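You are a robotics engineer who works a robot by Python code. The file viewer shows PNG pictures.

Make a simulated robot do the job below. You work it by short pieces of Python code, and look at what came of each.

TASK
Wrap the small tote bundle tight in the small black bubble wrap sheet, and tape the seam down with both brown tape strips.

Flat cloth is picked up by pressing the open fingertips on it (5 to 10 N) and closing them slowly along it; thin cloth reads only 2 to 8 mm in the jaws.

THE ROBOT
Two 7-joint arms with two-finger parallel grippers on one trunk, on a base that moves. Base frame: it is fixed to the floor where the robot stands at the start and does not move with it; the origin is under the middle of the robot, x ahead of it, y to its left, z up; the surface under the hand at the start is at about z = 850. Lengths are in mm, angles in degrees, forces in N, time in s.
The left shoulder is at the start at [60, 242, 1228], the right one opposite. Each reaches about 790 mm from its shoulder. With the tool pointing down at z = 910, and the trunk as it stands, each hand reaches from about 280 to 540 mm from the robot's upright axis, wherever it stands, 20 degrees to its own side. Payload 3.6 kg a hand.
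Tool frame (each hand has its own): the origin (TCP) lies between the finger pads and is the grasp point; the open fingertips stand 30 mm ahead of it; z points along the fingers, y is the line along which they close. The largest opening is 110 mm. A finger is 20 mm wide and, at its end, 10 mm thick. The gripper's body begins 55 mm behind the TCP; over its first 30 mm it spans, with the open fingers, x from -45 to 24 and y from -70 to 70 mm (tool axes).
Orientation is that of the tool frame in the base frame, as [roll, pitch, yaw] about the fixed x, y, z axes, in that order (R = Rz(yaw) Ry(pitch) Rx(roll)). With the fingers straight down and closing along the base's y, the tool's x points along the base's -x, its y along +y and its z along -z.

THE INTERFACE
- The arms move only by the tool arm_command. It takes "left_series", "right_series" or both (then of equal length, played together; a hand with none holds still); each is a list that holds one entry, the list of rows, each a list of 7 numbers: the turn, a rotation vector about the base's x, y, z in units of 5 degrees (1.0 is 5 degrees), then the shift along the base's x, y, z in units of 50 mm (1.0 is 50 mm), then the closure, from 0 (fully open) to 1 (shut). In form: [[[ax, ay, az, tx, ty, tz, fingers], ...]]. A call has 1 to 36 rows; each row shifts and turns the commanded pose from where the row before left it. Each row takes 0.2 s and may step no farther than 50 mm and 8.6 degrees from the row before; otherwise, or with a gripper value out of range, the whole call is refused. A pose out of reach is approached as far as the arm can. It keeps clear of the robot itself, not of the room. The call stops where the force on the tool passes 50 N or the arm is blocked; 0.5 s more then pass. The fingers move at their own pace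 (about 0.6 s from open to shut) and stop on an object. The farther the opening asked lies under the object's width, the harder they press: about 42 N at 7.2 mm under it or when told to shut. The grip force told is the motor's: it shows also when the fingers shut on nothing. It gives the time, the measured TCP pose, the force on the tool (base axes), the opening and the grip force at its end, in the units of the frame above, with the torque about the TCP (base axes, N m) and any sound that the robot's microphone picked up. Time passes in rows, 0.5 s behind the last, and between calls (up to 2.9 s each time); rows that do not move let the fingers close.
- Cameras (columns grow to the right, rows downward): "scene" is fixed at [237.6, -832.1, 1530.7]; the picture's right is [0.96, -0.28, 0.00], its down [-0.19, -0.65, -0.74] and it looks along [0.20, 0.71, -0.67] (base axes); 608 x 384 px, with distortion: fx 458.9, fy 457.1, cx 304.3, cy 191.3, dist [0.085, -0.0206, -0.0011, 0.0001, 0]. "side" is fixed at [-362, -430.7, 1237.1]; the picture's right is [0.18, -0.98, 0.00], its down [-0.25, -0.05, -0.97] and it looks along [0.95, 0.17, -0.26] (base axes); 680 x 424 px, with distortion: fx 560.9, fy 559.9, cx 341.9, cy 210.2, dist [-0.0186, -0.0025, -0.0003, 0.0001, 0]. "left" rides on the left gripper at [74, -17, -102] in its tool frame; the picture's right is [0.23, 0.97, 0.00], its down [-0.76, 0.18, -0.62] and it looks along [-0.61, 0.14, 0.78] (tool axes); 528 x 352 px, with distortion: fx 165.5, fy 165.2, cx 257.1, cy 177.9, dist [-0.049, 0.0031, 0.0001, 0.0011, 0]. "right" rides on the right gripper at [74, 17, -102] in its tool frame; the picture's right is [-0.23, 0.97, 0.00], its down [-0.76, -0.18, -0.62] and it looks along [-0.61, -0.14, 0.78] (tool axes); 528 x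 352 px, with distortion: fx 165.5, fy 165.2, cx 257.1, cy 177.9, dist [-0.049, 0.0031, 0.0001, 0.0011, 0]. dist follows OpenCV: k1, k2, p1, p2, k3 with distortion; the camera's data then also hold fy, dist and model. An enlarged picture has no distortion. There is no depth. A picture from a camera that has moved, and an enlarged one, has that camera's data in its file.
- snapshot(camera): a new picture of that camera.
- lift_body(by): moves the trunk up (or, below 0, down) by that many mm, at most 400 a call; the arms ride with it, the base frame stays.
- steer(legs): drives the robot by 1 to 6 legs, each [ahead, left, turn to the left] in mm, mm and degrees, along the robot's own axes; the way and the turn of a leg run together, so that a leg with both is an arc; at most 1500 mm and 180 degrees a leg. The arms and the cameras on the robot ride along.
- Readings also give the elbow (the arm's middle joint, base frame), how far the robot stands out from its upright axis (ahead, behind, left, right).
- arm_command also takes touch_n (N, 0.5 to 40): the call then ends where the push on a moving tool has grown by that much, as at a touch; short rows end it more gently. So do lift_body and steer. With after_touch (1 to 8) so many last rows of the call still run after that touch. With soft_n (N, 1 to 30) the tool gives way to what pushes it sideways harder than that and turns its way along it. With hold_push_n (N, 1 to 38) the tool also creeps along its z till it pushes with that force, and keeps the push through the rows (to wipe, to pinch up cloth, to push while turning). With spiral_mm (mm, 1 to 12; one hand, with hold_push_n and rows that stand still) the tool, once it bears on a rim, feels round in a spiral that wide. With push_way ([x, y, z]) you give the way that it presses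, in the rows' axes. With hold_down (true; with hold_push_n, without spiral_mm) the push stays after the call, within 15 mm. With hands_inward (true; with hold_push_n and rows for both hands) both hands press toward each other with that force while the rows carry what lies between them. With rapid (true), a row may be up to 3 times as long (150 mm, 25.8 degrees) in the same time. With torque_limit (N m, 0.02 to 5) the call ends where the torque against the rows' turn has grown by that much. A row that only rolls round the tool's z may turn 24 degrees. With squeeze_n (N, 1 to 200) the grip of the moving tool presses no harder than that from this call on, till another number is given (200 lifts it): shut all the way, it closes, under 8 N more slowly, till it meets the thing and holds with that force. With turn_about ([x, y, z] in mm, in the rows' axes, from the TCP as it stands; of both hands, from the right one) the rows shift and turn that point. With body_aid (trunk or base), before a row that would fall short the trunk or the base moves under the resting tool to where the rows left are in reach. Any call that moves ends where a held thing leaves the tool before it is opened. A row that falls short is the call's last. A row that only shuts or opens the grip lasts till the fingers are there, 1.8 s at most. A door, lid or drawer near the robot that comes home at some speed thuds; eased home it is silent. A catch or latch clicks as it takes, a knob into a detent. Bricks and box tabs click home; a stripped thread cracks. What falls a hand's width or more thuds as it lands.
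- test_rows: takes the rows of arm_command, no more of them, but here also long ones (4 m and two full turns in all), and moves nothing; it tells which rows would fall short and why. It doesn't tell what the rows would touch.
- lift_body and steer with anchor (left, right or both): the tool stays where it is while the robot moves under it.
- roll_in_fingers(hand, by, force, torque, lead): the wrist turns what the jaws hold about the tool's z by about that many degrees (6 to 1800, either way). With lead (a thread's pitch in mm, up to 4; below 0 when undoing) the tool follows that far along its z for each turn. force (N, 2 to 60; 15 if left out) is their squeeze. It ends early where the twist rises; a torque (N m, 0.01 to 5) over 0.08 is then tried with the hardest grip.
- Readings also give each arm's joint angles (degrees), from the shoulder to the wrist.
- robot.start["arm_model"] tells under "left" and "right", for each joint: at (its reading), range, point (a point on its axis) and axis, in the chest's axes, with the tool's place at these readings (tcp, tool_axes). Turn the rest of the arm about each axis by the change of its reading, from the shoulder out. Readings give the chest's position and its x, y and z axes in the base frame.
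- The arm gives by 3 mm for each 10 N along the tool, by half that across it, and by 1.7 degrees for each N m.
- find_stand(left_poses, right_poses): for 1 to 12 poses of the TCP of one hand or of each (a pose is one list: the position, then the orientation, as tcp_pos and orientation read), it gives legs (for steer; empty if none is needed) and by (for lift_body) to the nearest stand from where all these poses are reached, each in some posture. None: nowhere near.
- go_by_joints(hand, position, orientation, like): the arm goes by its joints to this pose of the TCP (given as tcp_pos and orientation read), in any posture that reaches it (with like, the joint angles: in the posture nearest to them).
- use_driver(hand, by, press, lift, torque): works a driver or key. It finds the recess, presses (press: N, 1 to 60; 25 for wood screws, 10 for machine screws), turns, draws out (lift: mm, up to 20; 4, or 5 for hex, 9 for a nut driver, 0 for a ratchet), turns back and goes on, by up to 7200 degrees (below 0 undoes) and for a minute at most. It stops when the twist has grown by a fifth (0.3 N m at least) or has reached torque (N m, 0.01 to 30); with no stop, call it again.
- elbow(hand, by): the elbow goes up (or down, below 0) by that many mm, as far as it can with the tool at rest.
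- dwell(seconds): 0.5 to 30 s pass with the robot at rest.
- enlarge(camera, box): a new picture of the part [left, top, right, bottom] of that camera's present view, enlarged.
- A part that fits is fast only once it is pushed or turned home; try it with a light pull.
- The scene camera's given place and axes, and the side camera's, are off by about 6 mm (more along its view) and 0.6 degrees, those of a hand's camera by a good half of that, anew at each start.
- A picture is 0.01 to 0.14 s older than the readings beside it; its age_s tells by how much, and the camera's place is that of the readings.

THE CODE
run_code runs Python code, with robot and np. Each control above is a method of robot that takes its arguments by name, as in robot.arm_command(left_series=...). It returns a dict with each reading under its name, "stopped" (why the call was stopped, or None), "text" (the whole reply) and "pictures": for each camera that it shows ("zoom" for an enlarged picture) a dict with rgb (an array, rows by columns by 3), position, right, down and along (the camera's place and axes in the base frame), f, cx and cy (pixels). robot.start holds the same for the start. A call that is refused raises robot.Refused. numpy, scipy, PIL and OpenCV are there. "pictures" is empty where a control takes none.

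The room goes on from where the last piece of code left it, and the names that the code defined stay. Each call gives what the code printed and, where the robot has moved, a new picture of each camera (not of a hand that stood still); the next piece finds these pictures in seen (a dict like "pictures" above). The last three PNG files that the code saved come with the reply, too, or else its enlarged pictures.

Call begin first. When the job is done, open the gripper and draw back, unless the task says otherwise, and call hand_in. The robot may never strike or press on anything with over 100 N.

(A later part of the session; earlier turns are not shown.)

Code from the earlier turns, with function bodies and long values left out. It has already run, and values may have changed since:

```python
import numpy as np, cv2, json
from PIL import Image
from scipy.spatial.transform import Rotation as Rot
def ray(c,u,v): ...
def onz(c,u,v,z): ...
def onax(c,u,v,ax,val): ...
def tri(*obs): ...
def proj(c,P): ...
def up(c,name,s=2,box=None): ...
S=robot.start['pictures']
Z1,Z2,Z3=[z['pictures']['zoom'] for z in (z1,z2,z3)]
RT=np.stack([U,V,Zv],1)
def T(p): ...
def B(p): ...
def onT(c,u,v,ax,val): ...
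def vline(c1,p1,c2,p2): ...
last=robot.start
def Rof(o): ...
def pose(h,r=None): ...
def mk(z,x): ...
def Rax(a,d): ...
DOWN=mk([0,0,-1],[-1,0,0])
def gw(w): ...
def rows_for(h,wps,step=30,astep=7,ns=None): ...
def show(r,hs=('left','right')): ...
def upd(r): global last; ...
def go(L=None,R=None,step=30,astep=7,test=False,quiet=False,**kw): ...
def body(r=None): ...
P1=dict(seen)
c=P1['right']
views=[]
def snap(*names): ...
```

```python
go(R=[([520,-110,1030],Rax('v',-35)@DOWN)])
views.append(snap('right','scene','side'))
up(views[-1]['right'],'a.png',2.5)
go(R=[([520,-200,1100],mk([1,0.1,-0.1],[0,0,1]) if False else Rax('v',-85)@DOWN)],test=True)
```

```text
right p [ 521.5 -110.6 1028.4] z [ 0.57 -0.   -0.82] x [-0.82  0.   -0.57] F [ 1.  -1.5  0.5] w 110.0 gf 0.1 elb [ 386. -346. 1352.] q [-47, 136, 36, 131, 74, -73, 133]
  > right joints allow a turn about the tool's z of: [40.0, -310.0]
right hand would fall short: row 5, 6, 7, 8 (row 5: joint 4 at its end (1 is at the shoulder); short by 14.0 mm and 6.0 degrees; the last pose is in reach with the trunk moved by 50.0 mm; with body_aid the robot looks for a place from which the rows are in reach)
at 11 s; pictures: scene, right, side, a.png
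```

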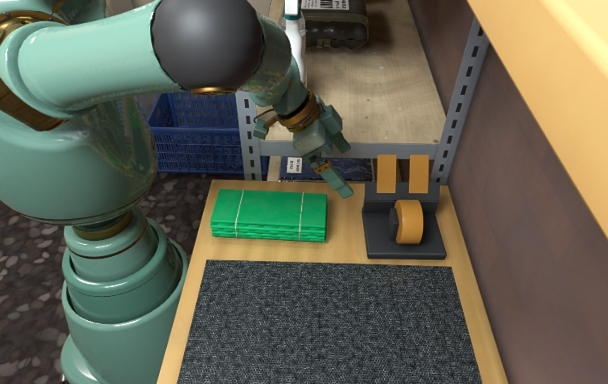

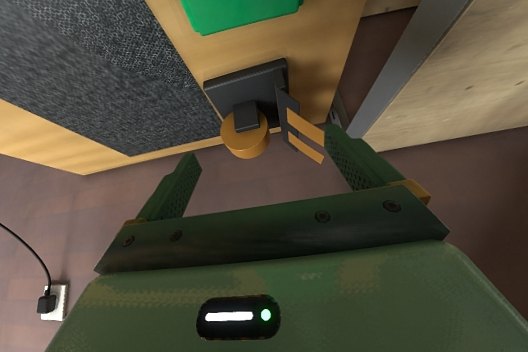

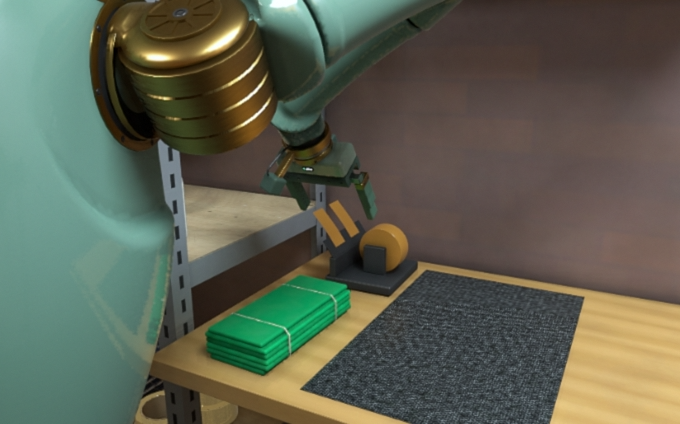

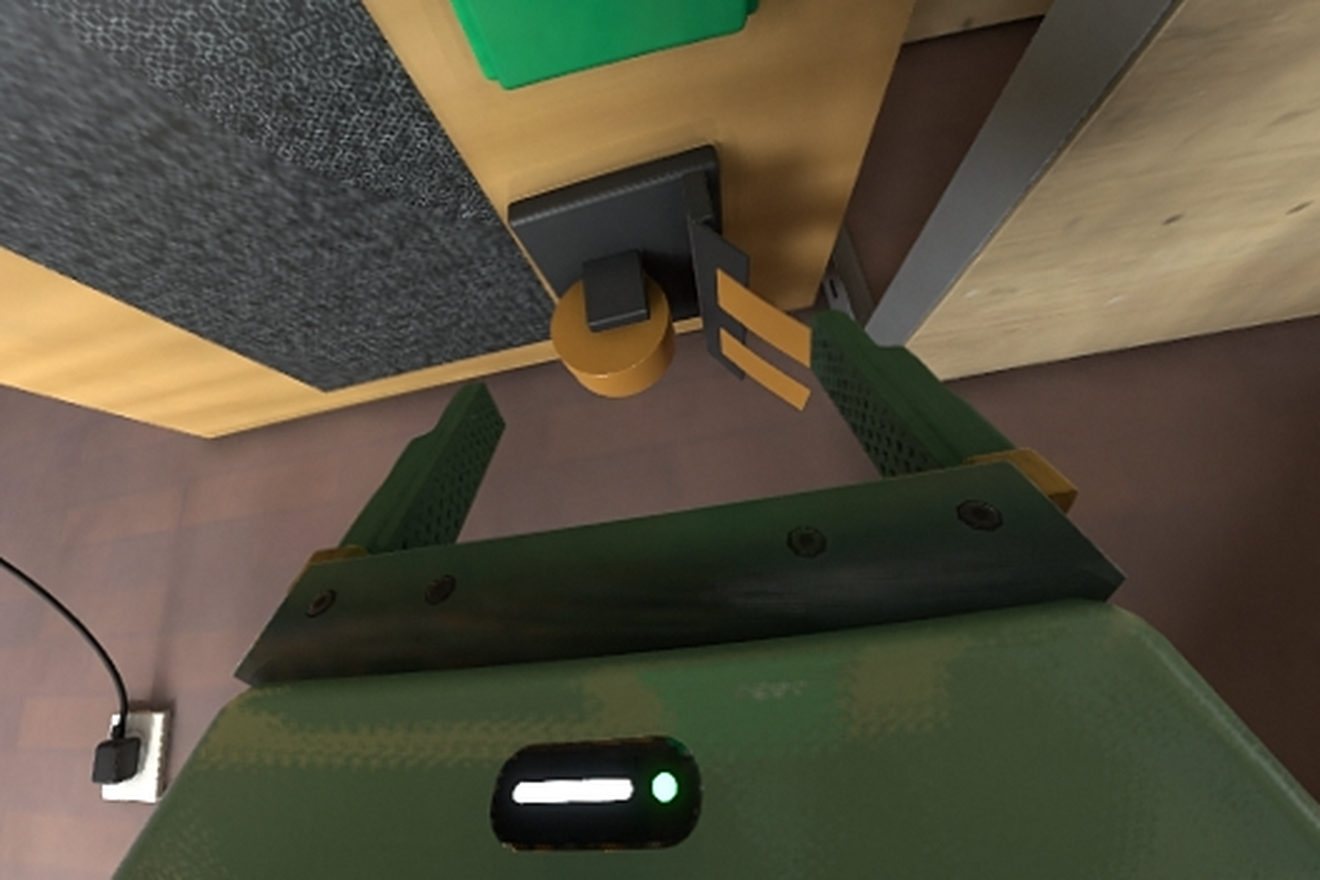

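```python
for z in (1350,1400,1450): print('overhead top edge',z,T(onz(S['scene'],607,125,z)),T(onz(S['scene'],490,0,z)))
RXV=mk([0,0,-1],[0,-1,0])  # camera on the -v side
go(R=[([520,-150,1040],Rax('v',-20)@mk([0,0.25,-1],[-0.6,-1,0]))])
views.append(snap('right','scene','side'))
up(views[-1]['right'],'a.png',2.5)
go(R=[([405,-75,1000],DOWN,1.0),([405,-75,945],DOWN,1.0)])
r=go(R=[([405,-75,905],)],step=5,touch_n=2)
views.append(snap('right','scene','side'))
zs=robot.enlarge(camera='scene',box=[200,140,340,250])['pictures']['zoom'];zd=robot.enlarge(camera='side',box=[200,230,360,380])['pictures']['zoom']
views[-1]['zs']=zs;views[-1]['zd']=zd
up(zs,'b.png',2);up(zd,'c.png',2)
```

```text
overhead top edge 1350 [ 673.3 -452.3 1350. ] [ 656.2 -225.6 1350. ]
overhead top edge 1400 [ 619.3 -526.7 1400. ] [ 606.9 -362.7 1400. ]
overhead top edge 1450 [ 565.3 -601.2 1450. ] [ 557.6 -499.9 1450. ]
right p [ 522.1 -150.5 1041.5] z [ 0.33  0.24 -0.91] x [-0.42 -0.83 -0.37] F [0.5 0.3 0.2] w 110.0 gf 0.0 elb [ 332. -427. 1338.] q [-34, 120, 27, 125, 96, -52, 30]
  > right joints allow a turn about the tool's z of: [140.0, -200.0]
right p [402.5 -74.2 945.1] z [ 0.   -0.01 -1.  ] x [-1.  0. -0.] F [-0.7 -0.7 -1.3] w 0.0 gf 32.6 elb [ 418. -301. 1317.] q [-60, 144, 41, 127, 102, -61, 118]
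  > right joints allow a turn about the tool's z of: [50.0, -290.0]
STOPPED: stopped in row 6 (right hand): the force on the tool changed by as much as was asked; the commanded pose now lies on the row's line, as far along as the tool got
right p [403.4 -75.  927.8] z [ 0.   -0.01 -1.  ] x [-1.  0. -0.] F [-0.3  0.1 -0.4] w 0.0 gf 32.0 elb [ 424. -297. 1302.] q [-62, 144, 41, 126, 100, -60, 119]
  > right joints allow a turn about the tool's z of: [50.0, -290.0]
  > stopped in row 6 (right hand): the force on the tool changed by as much as was asked; the commanded pose now lies on the row's line, as far along as the tool got
at 18 s; pictures: scene, right, side, a.png, b.png, c.png
```

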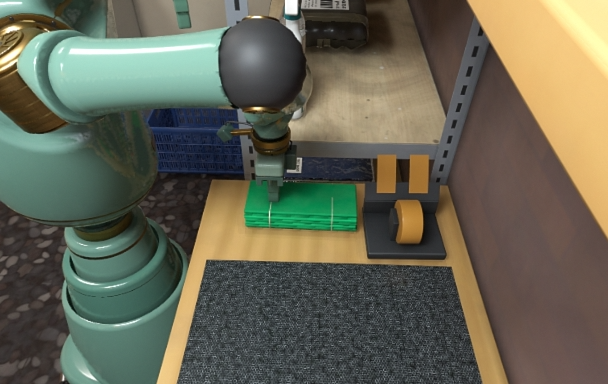

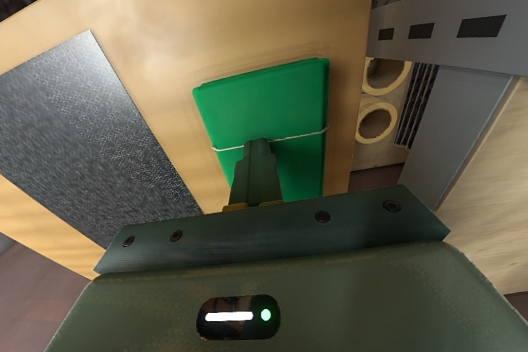

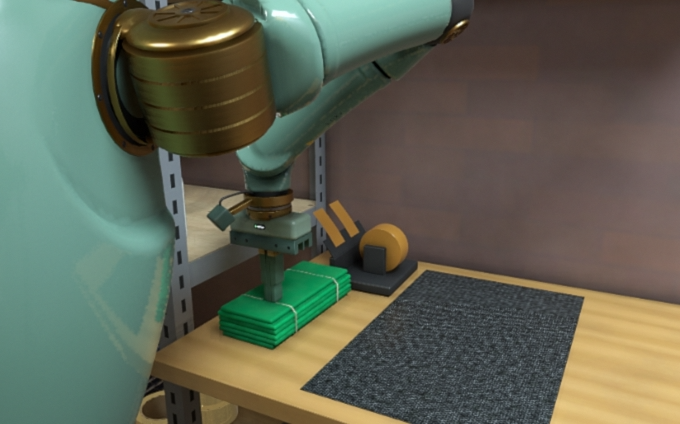

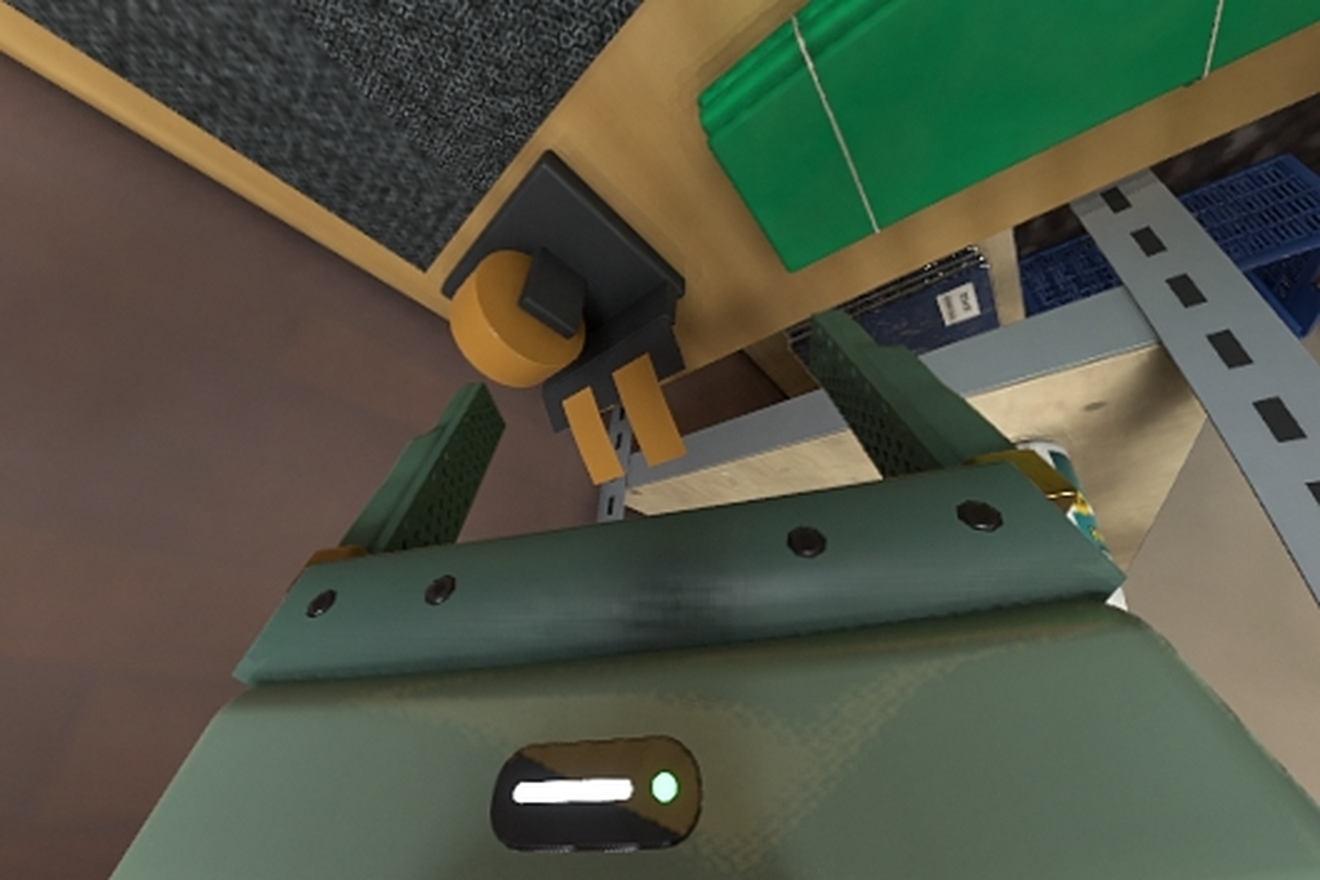

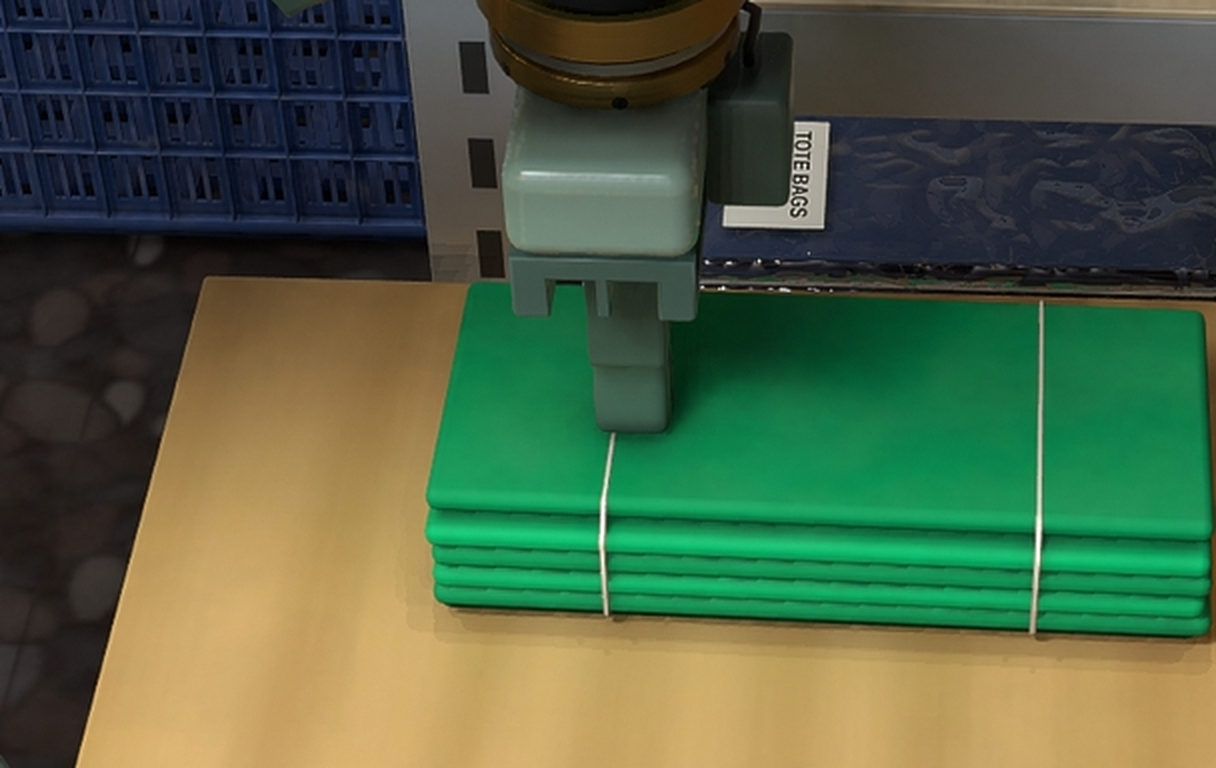

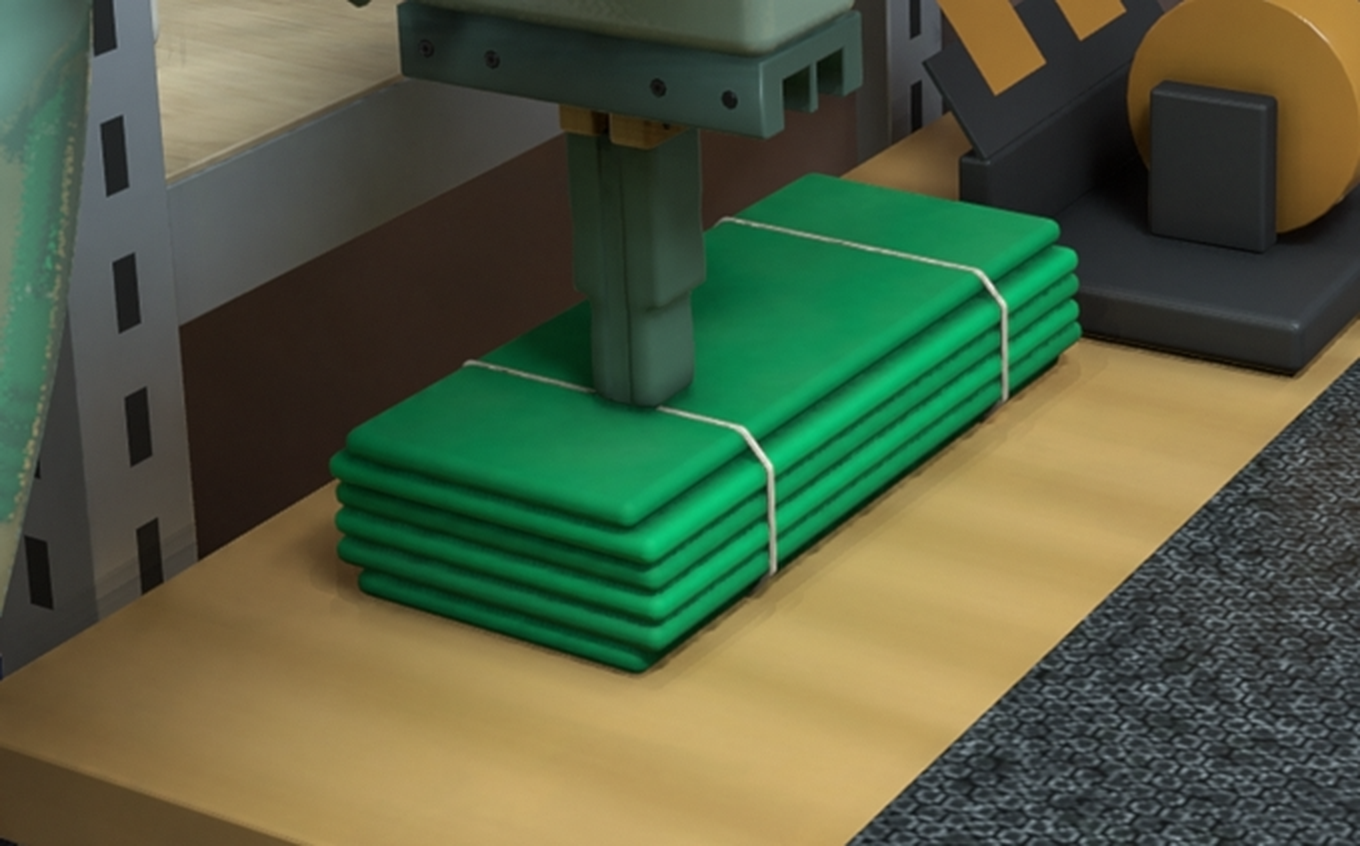

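```python
go(R=[([405,-75,965],),([400,-165,965],),([400,-165,895],)])
r=go(R=[([400,-165,870],)],step=4,touch_n=3)
views.append(snap('right','scene','side'))
zs=robot.enlarge(camera='scene',box=[200,170,340,280])['pictures']['zoom'];zd=robot.enlarge(camera='side',box=[210,240,370,390])['pictures']['zoom']
views[-1]['zs']=zs;views[-1]['zd']=zd
up(zs,'b.png',2);up(zd,'c.png',2)
```

```text
right p [ 402.8 -165.   894.9] z [ 0.   -0.01 -1.  ] x [-1.  0. -0.] F [ 0.7  0.7 -0.1] w 0.0 gf 32.7 elb [ 394. -366. 1294.] q [-57, 131, 26, 130, 87, -54, 111]
  > right joints allow a turn about the tool's z of: [60.0, -280.0]
STOPPED: stopped in row 6 (right hand): the force on the tool changed by as much as was asked; the commanded pose now lies on the row's line, as far along as the tool got
right p [ 398.5 -165.4  880. ] z [ 0.   -0.01 -1.  ] x [-1.  0. -0.] F [-0.4 -0.3  1.2] w 0.0 gf 32.1 elb [ 401. -362. 1285.] q [-61, 132, 26, 129, 83, -53, 113]
  > right joints allow a turn about the tool's z of: [60.0, -290.0]
  > stopped in row 6 (right hand): the force on the tool changed by as much as was asked; the commanded pose now lies on the row's line, as far along as the tool got
at 22 s; pictures: scene, right, side, b.png, c.png
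```

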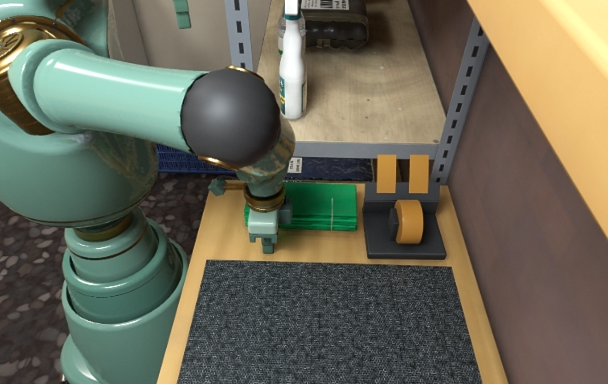

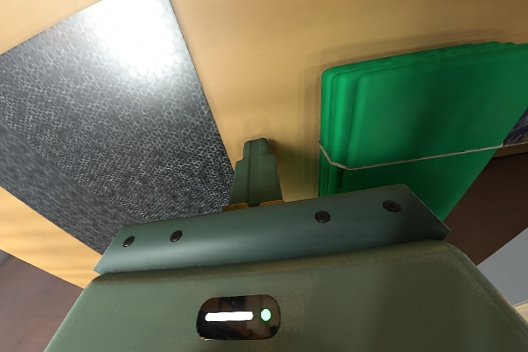

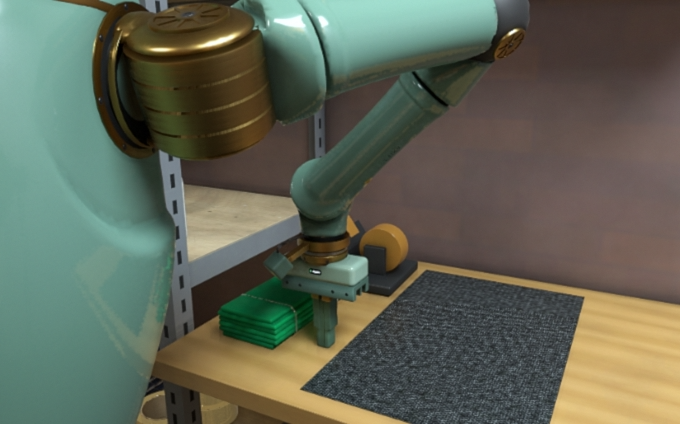

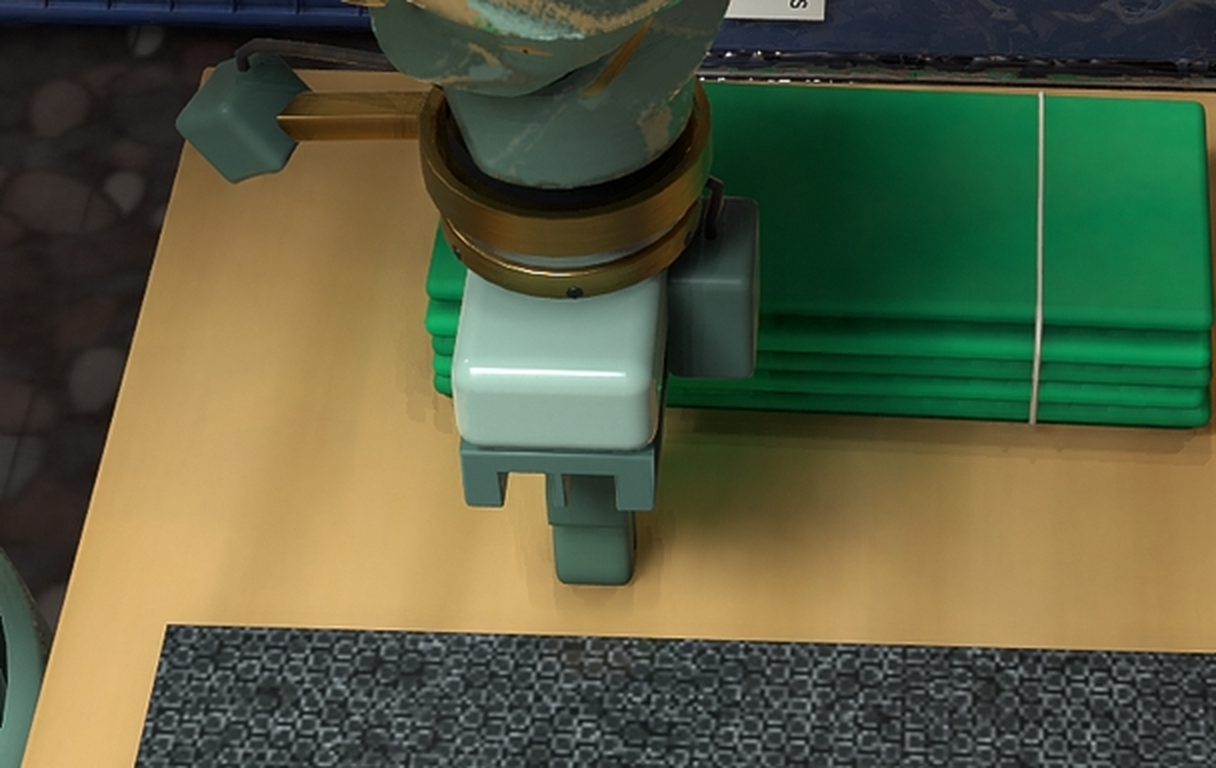

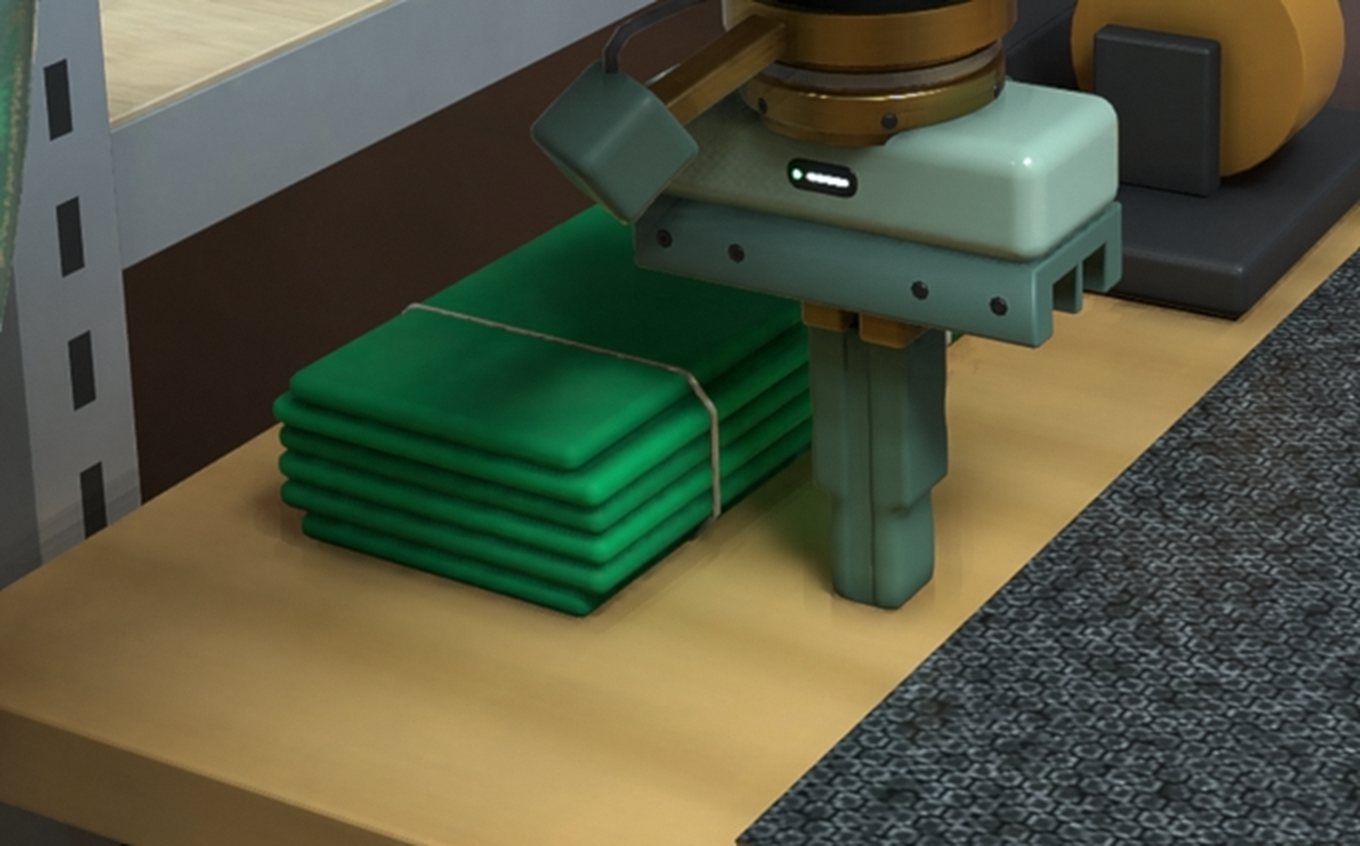

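```python
from scipy.optimize import least_squares
def px(X,Y,s): return ((X+.5)/s-.5,(Y+.5)/s-.5)
obs=[]
def add(c,cam,s,d):
    for k,(X,Y) in d.items(): obs.append((c,cam,k,px(X,Y,s)))
add(S['right'],'right',2.5,dict(A=(673,136),Bq=(633,495),C=(359,110),TNR=(101,61),TNL=(926,130),TFR=(312,490)))
add(S['left'],'left',2,dict(A=(289,51),D=(80,271),TNL=(487,135)))
add(views[0]['right'],'right',2.5,dict(C=(584,301),D=(1046,152),TNR=(628,442),TFR=(1019,338)))
add(views[1]['right'],'right',2.5,dict(C=(28,130)))
add(views[2]['right'],'right',2.5,dict(D=(328,391),TFR=(211,438),b1n=(717,268),b1f=(718,301),b2n=(720,327),b2f=(721,350),t2n=(811,391),t2f=(802,410)))
add(views[3]['right'],'right',2.5,dict(Bq=(426,270),b1n=(647,353),b1f=(612,371),t1n=(686,454),t1f=(649,467),b2n=(589,387),b2f=(563,400),t2n=(624,475),t2f=(597,486)))
add(views[4]['right'],'right',1,dict(A=(90,29)))
add(Z1,'scene',1,dict(t1n=(223,63),t1f=(271,63),b1n=(221,161),b1f=(268,161),t2n=(305,63),t2f=(353,63),b2n=(303,161),b2f=(350,162),Bq=(410,349)))
add(Z2,'side',1,dict(t1n=(170,105),t1f=(201,91),b1n=(245,217),b1f=(275,200),t2n=(222,79),t2f=(251,66),b2n=(295,185),b2f=(321,168),Bq=(539,291)))
add(Z3,'side',1,dict(A=(400,420)))
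add(S['side'],'side',2,dict(D=(1167,594),A=(602,778)))
add(views[5]['zs'],'scene',2,dict(A=(167,625)))
add(views[4]['zs'],'scene',2,dict(TNL=(204,277)))
fixed={}
def tp(v,h,q): p,R=v['pose'][h]; return B(p+R@np.array(q,float))
fixed['f5a']=tp(views[5],'right',[10,-10,29.5]);fixed['f5b']=tp(views[5],'right',[-10,-10,29.5]);fixed['f5c']=tp(views[5],'right',[10,0,29.5])
fixed['f4a']=tp(views[4],'right',[10,-10,29.5]);fixed['f4b']=tp(views[4],'right',[-10,-10,29.5]);fixed['f4c']=tp(views[4],'right',[10,0,29.5])
add(views[5]['zs'],'scene',2,dict(f5a=(556,583),f5b=(632,585)));add(views[4]['zs'],'scene',2,dict(f4a=(596,431),f4b=(668,432)))
add(views[5]['zd'],'side',2,dict(f5c=(873,604)));add(views[4]['zd'],'side',2,dict(f4c=(633,405)))
add(views[5]['right'],'right',1,dict(f5c=(252,140)))
def corr(c,x):
    M=np.stack([c['right'],c['down'],c['along']],1)
    M2=M@Rot.from_rotvec(np.radians(x[3:6])).as_matrix()
    return {**c,'position':np.array(c['position'])+M@x[:3],'right':M2[:,0],'down':M2[:,1],'along':M2[:,2]}
cams=['scene','side','right','left']
def solve(obs):
    names=sorted({o[2] for o in obs}-set(fixed))
    x0=[0.]*24
    for n in names: x0+=list(tri(*[(o[0],*o[3]) for o in obs if o[2]==n])[0])
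    def res(x):
        P={**fixed,**{n:x[24+3*i:27+3*i] for i,n in enumerate(names)}};out=[]
        for c,cam,k,uv in obs:
            i=cams.index(cam);e=proj(corr(c,x[6*i:6*i+6]),P[k])[0]-uv
            out+=list(e/max(0.5,c['f']/1000*(2 if k in fixed else 1)))
        for i in range(4):
            s=1 if i<2 else .6
            out+=list(x[6*i:6*i+3]/(5*s))+list(x[6*i+3:6*i+6]/(.5*s))
        for n in names:
            if n[0]=='T': out.append((P[n][2]-849.5)/.7)
            if n in('A','Bq','C','D'): out.append((P[n][2]-852)/1.5)
        return np.array(out)
    s=least_squares(res,np.array(x0),loss='soft_l1')
    return s,names
s,names=solve(obs)
CAL={c:s.x[6*i:6*i+6] for i,c in enumerate(cams)}
for c in CAL: print(c,np.round(CAL[c],2).tolist())
PT={n:T(s.x[24+3*i:27+3*i]) for i,n in enumerate(names)}
for n in PT: print(n,PT[n])
print([(o[1],o[2],np.round(s.fun[2*i:2*i+2],1).tolist()) for i,o in enumerate(obs) if np.abs(s.fun[2*i:2*i+2]).max()>1.5], np.sqrt(np.mean(s.fun**2)))
go(R=[([400,-175,960],),([430,-200,1030],None,0.)])
```

```text
scene [1.76, 4.1, -0.4, -0.66, -0.04, -0.64]
side [-2.14, -1.01, -6.0, -0.36, -0.1, 0.07]
right [1.15, 1.99, 5.58, -0.07, 0.52, -0.72]
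left [0.34, -1.59, -0.58, 0.02, -0.22, 0.07]
A [ 285.3 -192.2  850.3]
Bq [ 735.8 -191.3  851. ]
C [ 287.6 -470.6  851.3]
D [ 737.1 -469.1  851.9]
TFR [ 779.7 -699.8  849.6]
TNL [254.1  31.1 849.3]
TNR [ 257.8 -696.9  849.6]
b1f [638.7 -67.2 916. ]
b1n [603.4 -68.1 917.4]
b2f [700.8 -65.6 916.7]
b2n [665.3 -66.6 917.8]
t1f [637.8 -20.6 974.7]
t1n [601.5 -22.7 975.2]
t2f [699.6 -18.5 975.7]
t2n [663.7 -19.9 975.6]
[('left', 'A', [1.8, -1.5]), ('right', 'C', [0.5, -1.6]), ('right', 'TFR', [-0.7, 3.6]), ('right', 'Bq', [-0.9, 2.0])] 0.7292567180164405
right p [ 430.6 -199.6 1031.5] z [ 0. -0. -1.] x [-1.    0.01 -0.  ] F [ 0.5  0.2 -0.8] w 109.9 gf 0.1 elb [ 313. -425. 1356.] q [-22, 122, 17, 132, 121, -71, 89]
  > right joints allow a turn about the tool's z of: [100.0, -270.0]
at 24 s; pictures: scene, right, side
```

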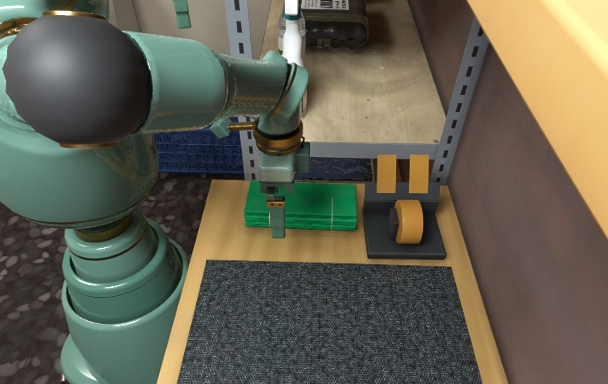

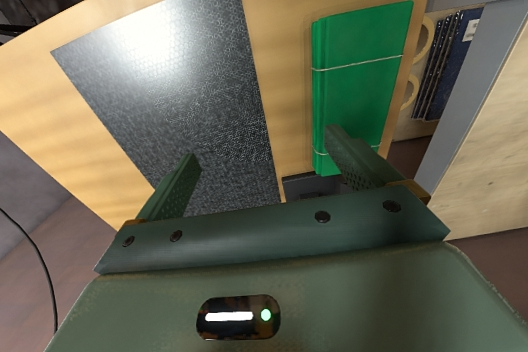

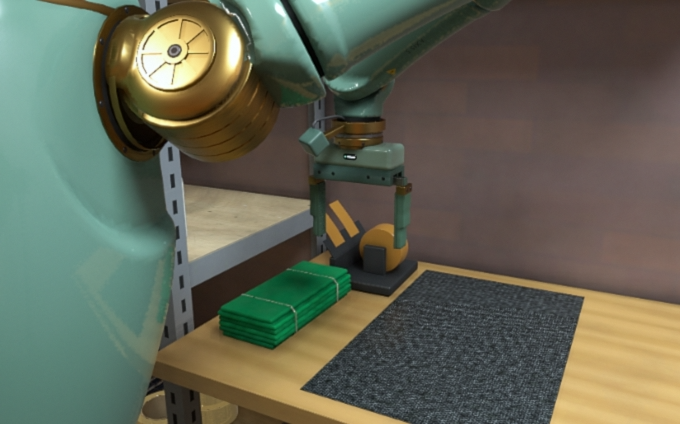

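```python
def C_(c,cam): return corr(c,CAL[cam])
def pz(c,cam,X,Y,z,s=1): return T(onz(C_(c,cam),*px(X,Y,s),z))
def pa(c,cam,X,Y,ax,val,s=1): return onT(C_(c,cam),*px(X,Y,s),ax,val)
def triT(*o):
    p,e=tri(*[(C_(c,cam),*px(X,Y,s)) for c,cam,X,Y,s in o]); return T(p),e
def prj(c,cam,P): return proj(C_(c,cam),np.atleast_2d(np.array(P,float))@RT.T)
zs,zd=views[4]['zs'],views[4]['zd']
for a,b in [((470,284),(347,437)),((1204,311),(810,174)),((1208,533),(1060,225)),((428,497),(632,515))]:
    print(triT((zs,'scene',*a,2),(zd,'side',*b,2)))
print('2nd layer',pz(zd,'side',331,465,884,2),pz(zd,'side',650,548,884,2),pz(zd,'side',1078,260,884,2))
print('4th layer',pz(zd,'side',337,548,864,2),pz(zd,'side',655,640,864,2),pz(zd,'side',1081,335,864,2))
print('bottom',pz(zd,'side',359,585,853,2),pz(zd,'side',640,668,852,2))
print('string',pz(zd,'side',773,573,858,2),pz(zd,'side',1005,402,858,2),pz(zd,'side',468,362,897,2),pz(zd,'side',724,219,897,2))
print('dispenser',pz(Z1,'scene',197,329,850),pz(Z1,'scene',396,329,850),pz(Z2,'side',211,325,850),pz(Z2,'side',420,377,850))
```

```text
(array([348.8, -18.5, 894.4]), [0.0, 0.0])
(array([566.4, -21.8, 894.9]), [0.0, 0.0])
(array([ 563.2, -112.2,  895.1]), [0.4, 0.4])
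(array([ 347.8, -107.2,  893.9]), [0.2, 0.2])
2nd layer [350.9 -10.7 884. ] [ 351.3 -109.8  884. ] [ 566.  -116.5  884. ]
4th layer [345.7 -15.5 864. ] [ 344.2 -115.4  864. ] [ 557.5 -121.9  864. ]
bottom [348.8 -19.3 853. ] [ 348.9 -107.2  852. ]
string [ 396.4 -115.7  858. ] [ 516.5 -118.3  858. ] [396.3 -20.2 897. ] [516.7 -22.4 897. ]
dispenser [ 584.2 -178.2  850. ] [ 730.3 -172.3  850. ] [603.6 -45.5 850. ] [ 592.9 -177.2  850. ]
at 24 s; pictures: none, as the robot has not moved
```

```python
RB=Rax('z',-1.1)@DOWN
r=upd(robot.elbow(hand='right',by=-120));show(r,('right',))
go(R=[([456.5,-65,1000],RB),([456.5,-65,940],RB)])
c=snap('right')['right']
zd=robot.enlarge(camera='side',box=[200,220,380,370])['pictures']['zoom']
def overlay(c,cam,lines,name,s=2.5,box=None):
    im=np.array(Image.fromarray(np.asarray(c['rgb']).astype(np.uint8)).resize((int(c['rgb'].shape[1]*s),int(c['rgb'].shape[0]*s)),Image.LANCZOS))
    for L in lines:
        L=np.array(L,float)
        pts=np.concatenate([np.linspace(L[i],L[i+1],10) for i in range(len(L)-1)]) if len(L)>1 else L
        q=((prj(c,cam,pts)+.5)*s-.5)
        if len(L)>1: cv2.polylines(im,[np.round(q*16).astype(np.int32)],False,(255,0,0),1,cv2.LINE_AA,4)
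        else: cv2.circle(im,tuple(np.round(q[0]).astype(int).tolist()),3,(255,0,0),-1)
    im=Image.fromarray(im)
    if box: im=im.crop([int(b*s) for b in box])
    im.save(name)
def rect(cu,cv,lu,lv,z,yaw=0):
    return [np.array([cu,cv,z])+Rax('z',yaw)@np.array([a*lu/2,b*lv/2,0]) for a,b in [(-1,-1),(1,-1),(1,1),(-1,1),(-1,-1)]]
overlay(c,'right',[rect(456.5,-65,218,96,884,-1.1)],'a.png')
up(zd,'b.png',2)
```

```text
right p [ 431.  -199.5 1031.8] z [ 0.   -0.01 -1.  ] x [-1.  0. -0.] F [0.5 0.1 0.4] w 109.9 gf 0.1 elb [ 313. -462. 1252.] q [-57, 105, 61, 132, 123, -100, 104]
right p [455.6 -64.9 937. ] z [-0.  0. -1.] x [-1.    0.02  0.  ] F [-0.4  0.5 -0.1] w 109.9 gf 0.1 elb [ 422. -304. 1291.] q [-66, 142, 47, 115, 108, -65, 108]
  > right joints allow a turn about the tool's z of: [60.0, -280.0]
at 27 s; pictures: scene, right, side, a.png, b.png
```

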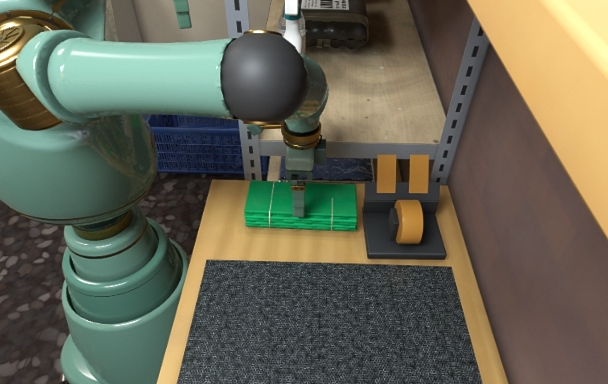

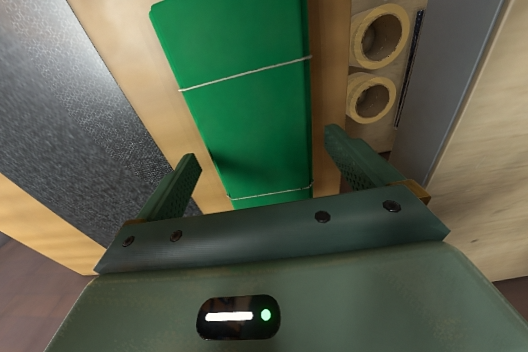

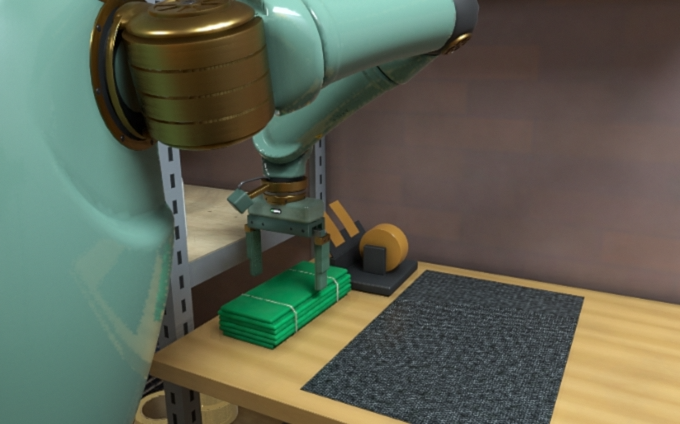

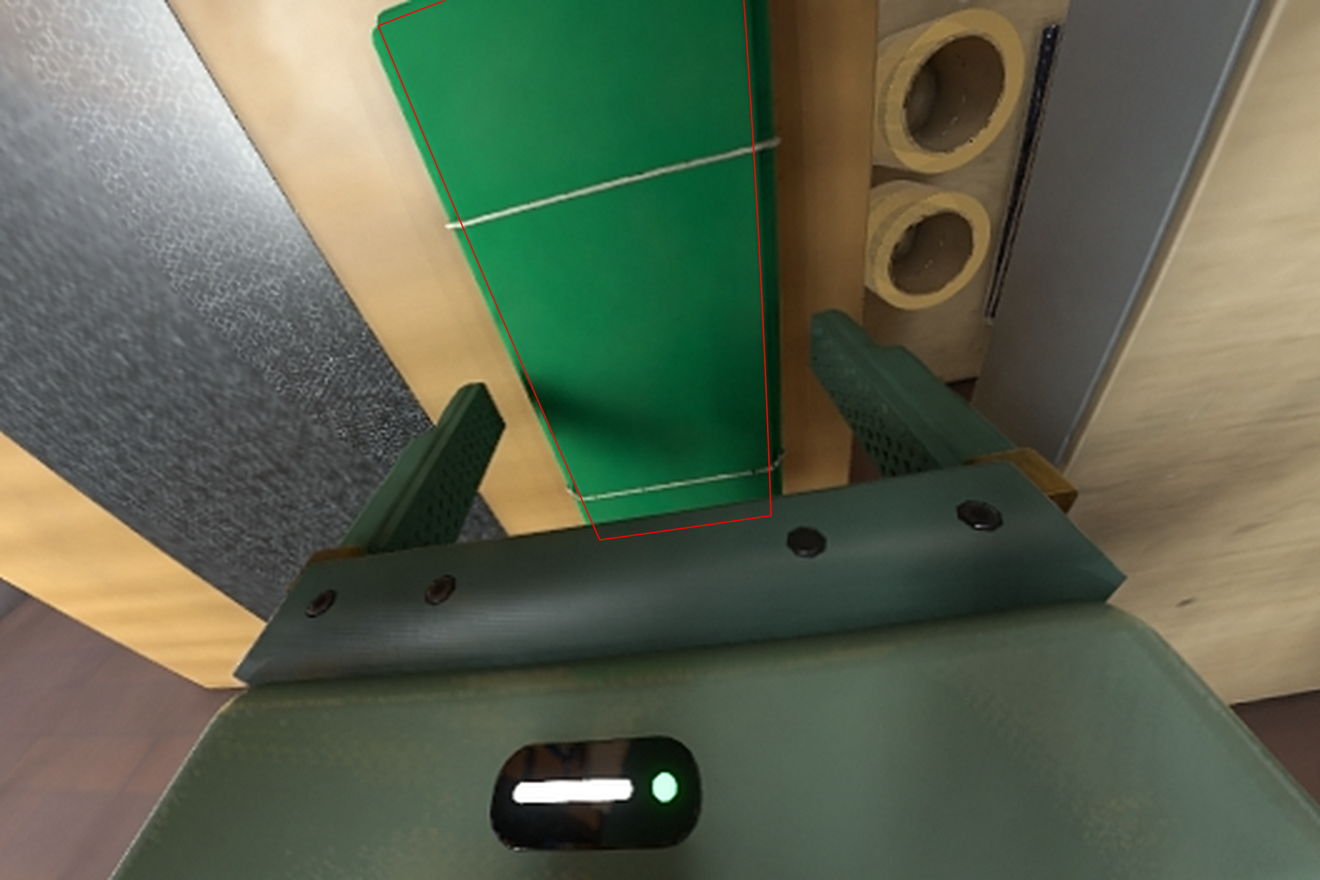

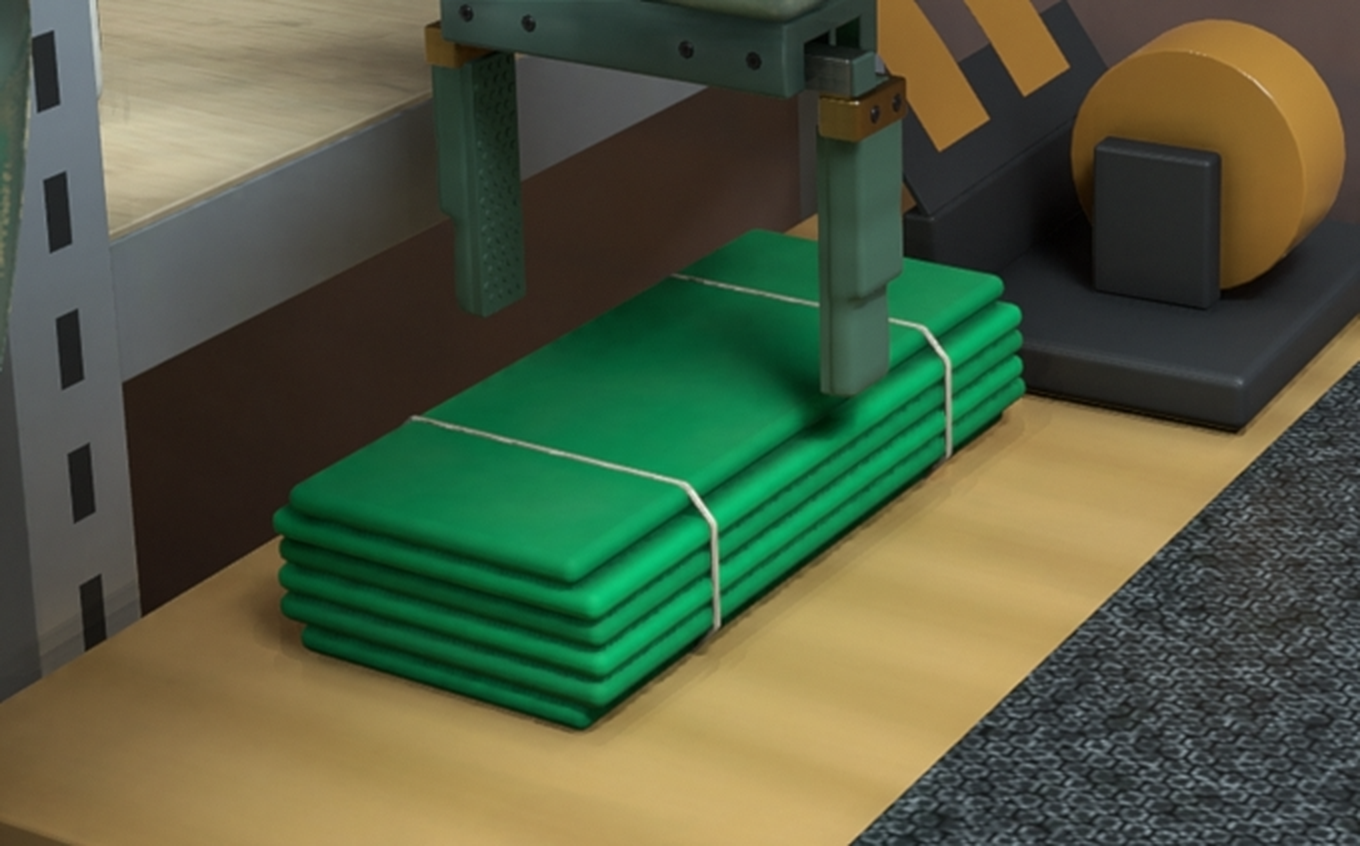

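```python
for z in (880,884,888): print(z,pz(c,'right',779,143,z,2.5),pz(c,'right',446,226,z,2.5),pz(c,'right',784,457,z,2.5),pz(c,'right',567,491,z,2.5))
p,R=pose('right');print(p,R.round(3).tolist())
print('tips',pz(c,'right',812,316,p[2]-30,2.5),pz(c,'right',483,383,p[2]-30,2.5),pz(c,'right',811,366,p[2]-30,2.5),pz(c,'right',505,424,p[2]-30,2.5))
go(R=[([456.5,-64.5,888],RB)],step=5,test=True)
```

```text
880 [400.6  -7.2 880. ] [ 397.7 -119.   880. ] [529.8 -10.  880. ] [ 527.3 -121.6  880. ]
884 [400.3  -8.2 884. ] [ 397.4 -117.2  884. ] [526.2 -11.  884. ] [ 523.7 -119.6  884. ]
888 [399.9  -9.2 888. ] [ 397.2 -115.3  888. ] [522.5 -11.9 888. ] [ 520.1 -117.7  888. ]
[455.6 -64.9 937. ] [[-1.0, 0.021, -0.003], [0.021, 1.0, 0.002], [0.003, 0.002, -1.0]]
tips [447.2  -5.9 907. ] [ 445.3 -119.3  907. ] [465.4  -6.1 907. ] [ 463.7 -119.4  907. ]
right hand would fall short: row 8, 9, 10 (row 8: joint 1, 2 at its end (1 is at the shoulder); short by 6.0 mm and 0.0 degrees; another posture of the arm reaches the last pose; with body_aid the robot looks for a place from which the rows are in reach)
at 27 s; pictures: scene, side
```

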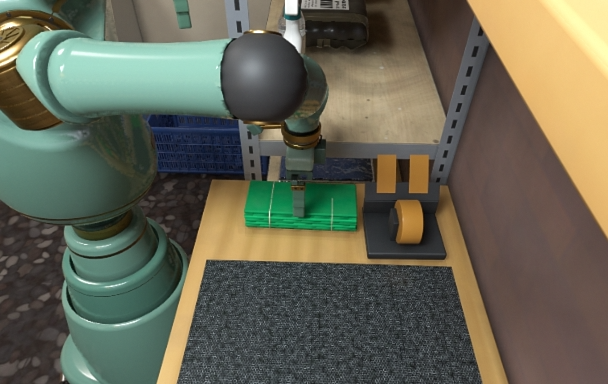

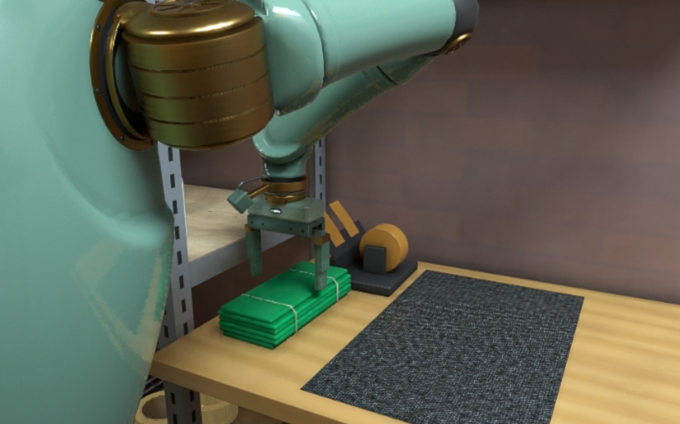

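```python
AM=robot.start['arm_model']
def chest(r=None):
    r=r or last
    return T(r['chest position']),RT.T@np.array(r['chest axes']).T
def fk(h,q,ch=None):
    m=AM[h];cp,cR=ch or chest()
    R=np.eye(3);t=np.zeros(3);pts=[]
    for i in range(7):
        a=np.array(m['axis'][i]);a=a/np.linalg.norm(a);p=np.array(m['point'][i])
        pts.append(cp+cR@(R@p+t))
        Ri=Rot.from_rotvec(a*np.radians(q[i]-m['at'][i])).as_matrix()
        t=R@(p-Ri@p)+t;R=R@Ri
    return cp+cR@(R@np.array(m['tcp'])+t),cR@R@np.array(m['tool_axes']).T,np.array(pts)
print(fk('right',last['right_joint angles']),pose('right'),T(last['right_elbow']))
def ik(h,p,R,q0,ch=None,elb=None):
    lo,hi=np.array(AM[h]['range']).T
    def f(q):
        a,b,pts=fk(h,q,ch)
        e=list(a-p)+list(np.degrees(Rot.from_matrix(b@R.T).as_rotvec())*2)
        if elb is not None: e.append(0.05*(pts[3][2]-elb))
        return np.array(e+list(0.002*(q-q0)))
    s=least_squares(f,np.clip(q0,lo+1,hi-1),bounds=(lo,hi))
    return s.x,np.linalg.norm(s.fun[:6]),fk(h,s.x,ch)[2][3]
rng=np.random.default_rng(0)
def iks(h,p,R,elb,ch=None,n=14):
    lo,hi=np.array(AM[h]['range']).T;out=[]
    for i in range(n):
        q,e,el=ik(h,np.array(p,float),R,rng.uniform(lo,hi)*.8,ch,elb)
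        if e<1.5 and not any(np.abs(q-o[0]).max()<8 for o in out): out.append((q,e,el))
    return out
for elb in (1050,1150,1250):
    for o in iks('right',[456,-65,888],RB,elb): print(elb,o[0].round(0),o[2].round(0))
```

```text
(array([455.1, -66.5, 938.3]), array([[-1.,  0., -0.],
       [ 0.,  1.,  0.],
       [ 0.,  0., -1.]]), array([[ 108.4, -148.2, 1230.8],
       [ 129. , -213. , 1230.8],
       [ 213.3, -246.7, 1253.5],
       [ 422.8, -303.7, 1291.4],
       [ 453.1, -228.1, 1239.2],
       [ 455.5,  -66.9, 1128.3],
       [ 455.4,  -66.7, 1073.3]])) (array([455.6, -64.9, 937. ]), array([[-1.,  0., -0.],
       [ 0.,  1.,  0.],
       [ 0.,  0., -1.]])) [ 421.9 -303.5 1291. ]
1050 [  49.   41.  -59.  111. -164.  120. -145.] [ 358. -337. 1057.]
1050 [  47.   40.  -57.  111.   98. -123.  118.] [ 354. -335. 1050.]
1150 [ 77.  46. -95. 111.  98. -93. 114.] [ 404. -340. 1150.]
1250 [ 105.   37. -131.  111.  100.  -63.  109.] [ 430. -297. 1250.]
1250 [ 105.   37. -131.  111. -114.   63. -105.] [ 430. -296. 1250.]
at 27 s; pictures: none, as the robot has not moved
```

```python
def eul(R): return Rot.from_matrix(RT@R).as_euler('xyz',degrees=True).tolist()
def gbj(h,p,R,like=None):
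    kw={} if like is None else {'like':[float(x) for x in like]}
    r=upd(robot.go_by_joints(hand=h,position=B(p).tolist(),orientation=eul(R),**kw));show(r,(h,));return r
def sweep(h,q0,q1):
    for t in np.linspace(0,1,7):
        a,b,pts=fk(h,np.array(q0)*(1-t)+np.array(q1)*t);print(round(t,2),a.round(0),'elb',pts[3].round(0),'wr',pts[5].round(0))
go(R=[([456,-65,1000],),([460,-280,1060],DOWN)])
for o in iks('right',[460,-280,1060],DOWN,1170): print(o[0].round(0),o[2].round(0))
```

```text
right p [ 460.  -280.9 1060.9] z [ 0.  0. -1.] x [-1. -0. -0.] F [-0.5 -0.3  0.7] w 109.9 gf 0.1 elb [ 264. -493. 1251.] q [-24, 94, 33, 123, 130, -109, 88]
  > right joints allow a turn about the tool's z of: [130.0, -260.0]
[ 75. -23.  63. 123.  31. 156.  37.] [ 369.  -34. 1130.]
[  28.   78.  -10.  123.  137. -135.  104.] [ 273. -486. 1170.]
[  75.  -23.   63.  123.  -16. -156.   -9.] [ 369.  -34. 1130.]
[  25.   71.   -3.  123. -158.  149.  172.] [ 277. -475. 1140.]
[  32.   81.  -17.  123. -137.  128. -172.] [ 270. -490. 1189.]
at 30 s; pictures: scene, right, side
```

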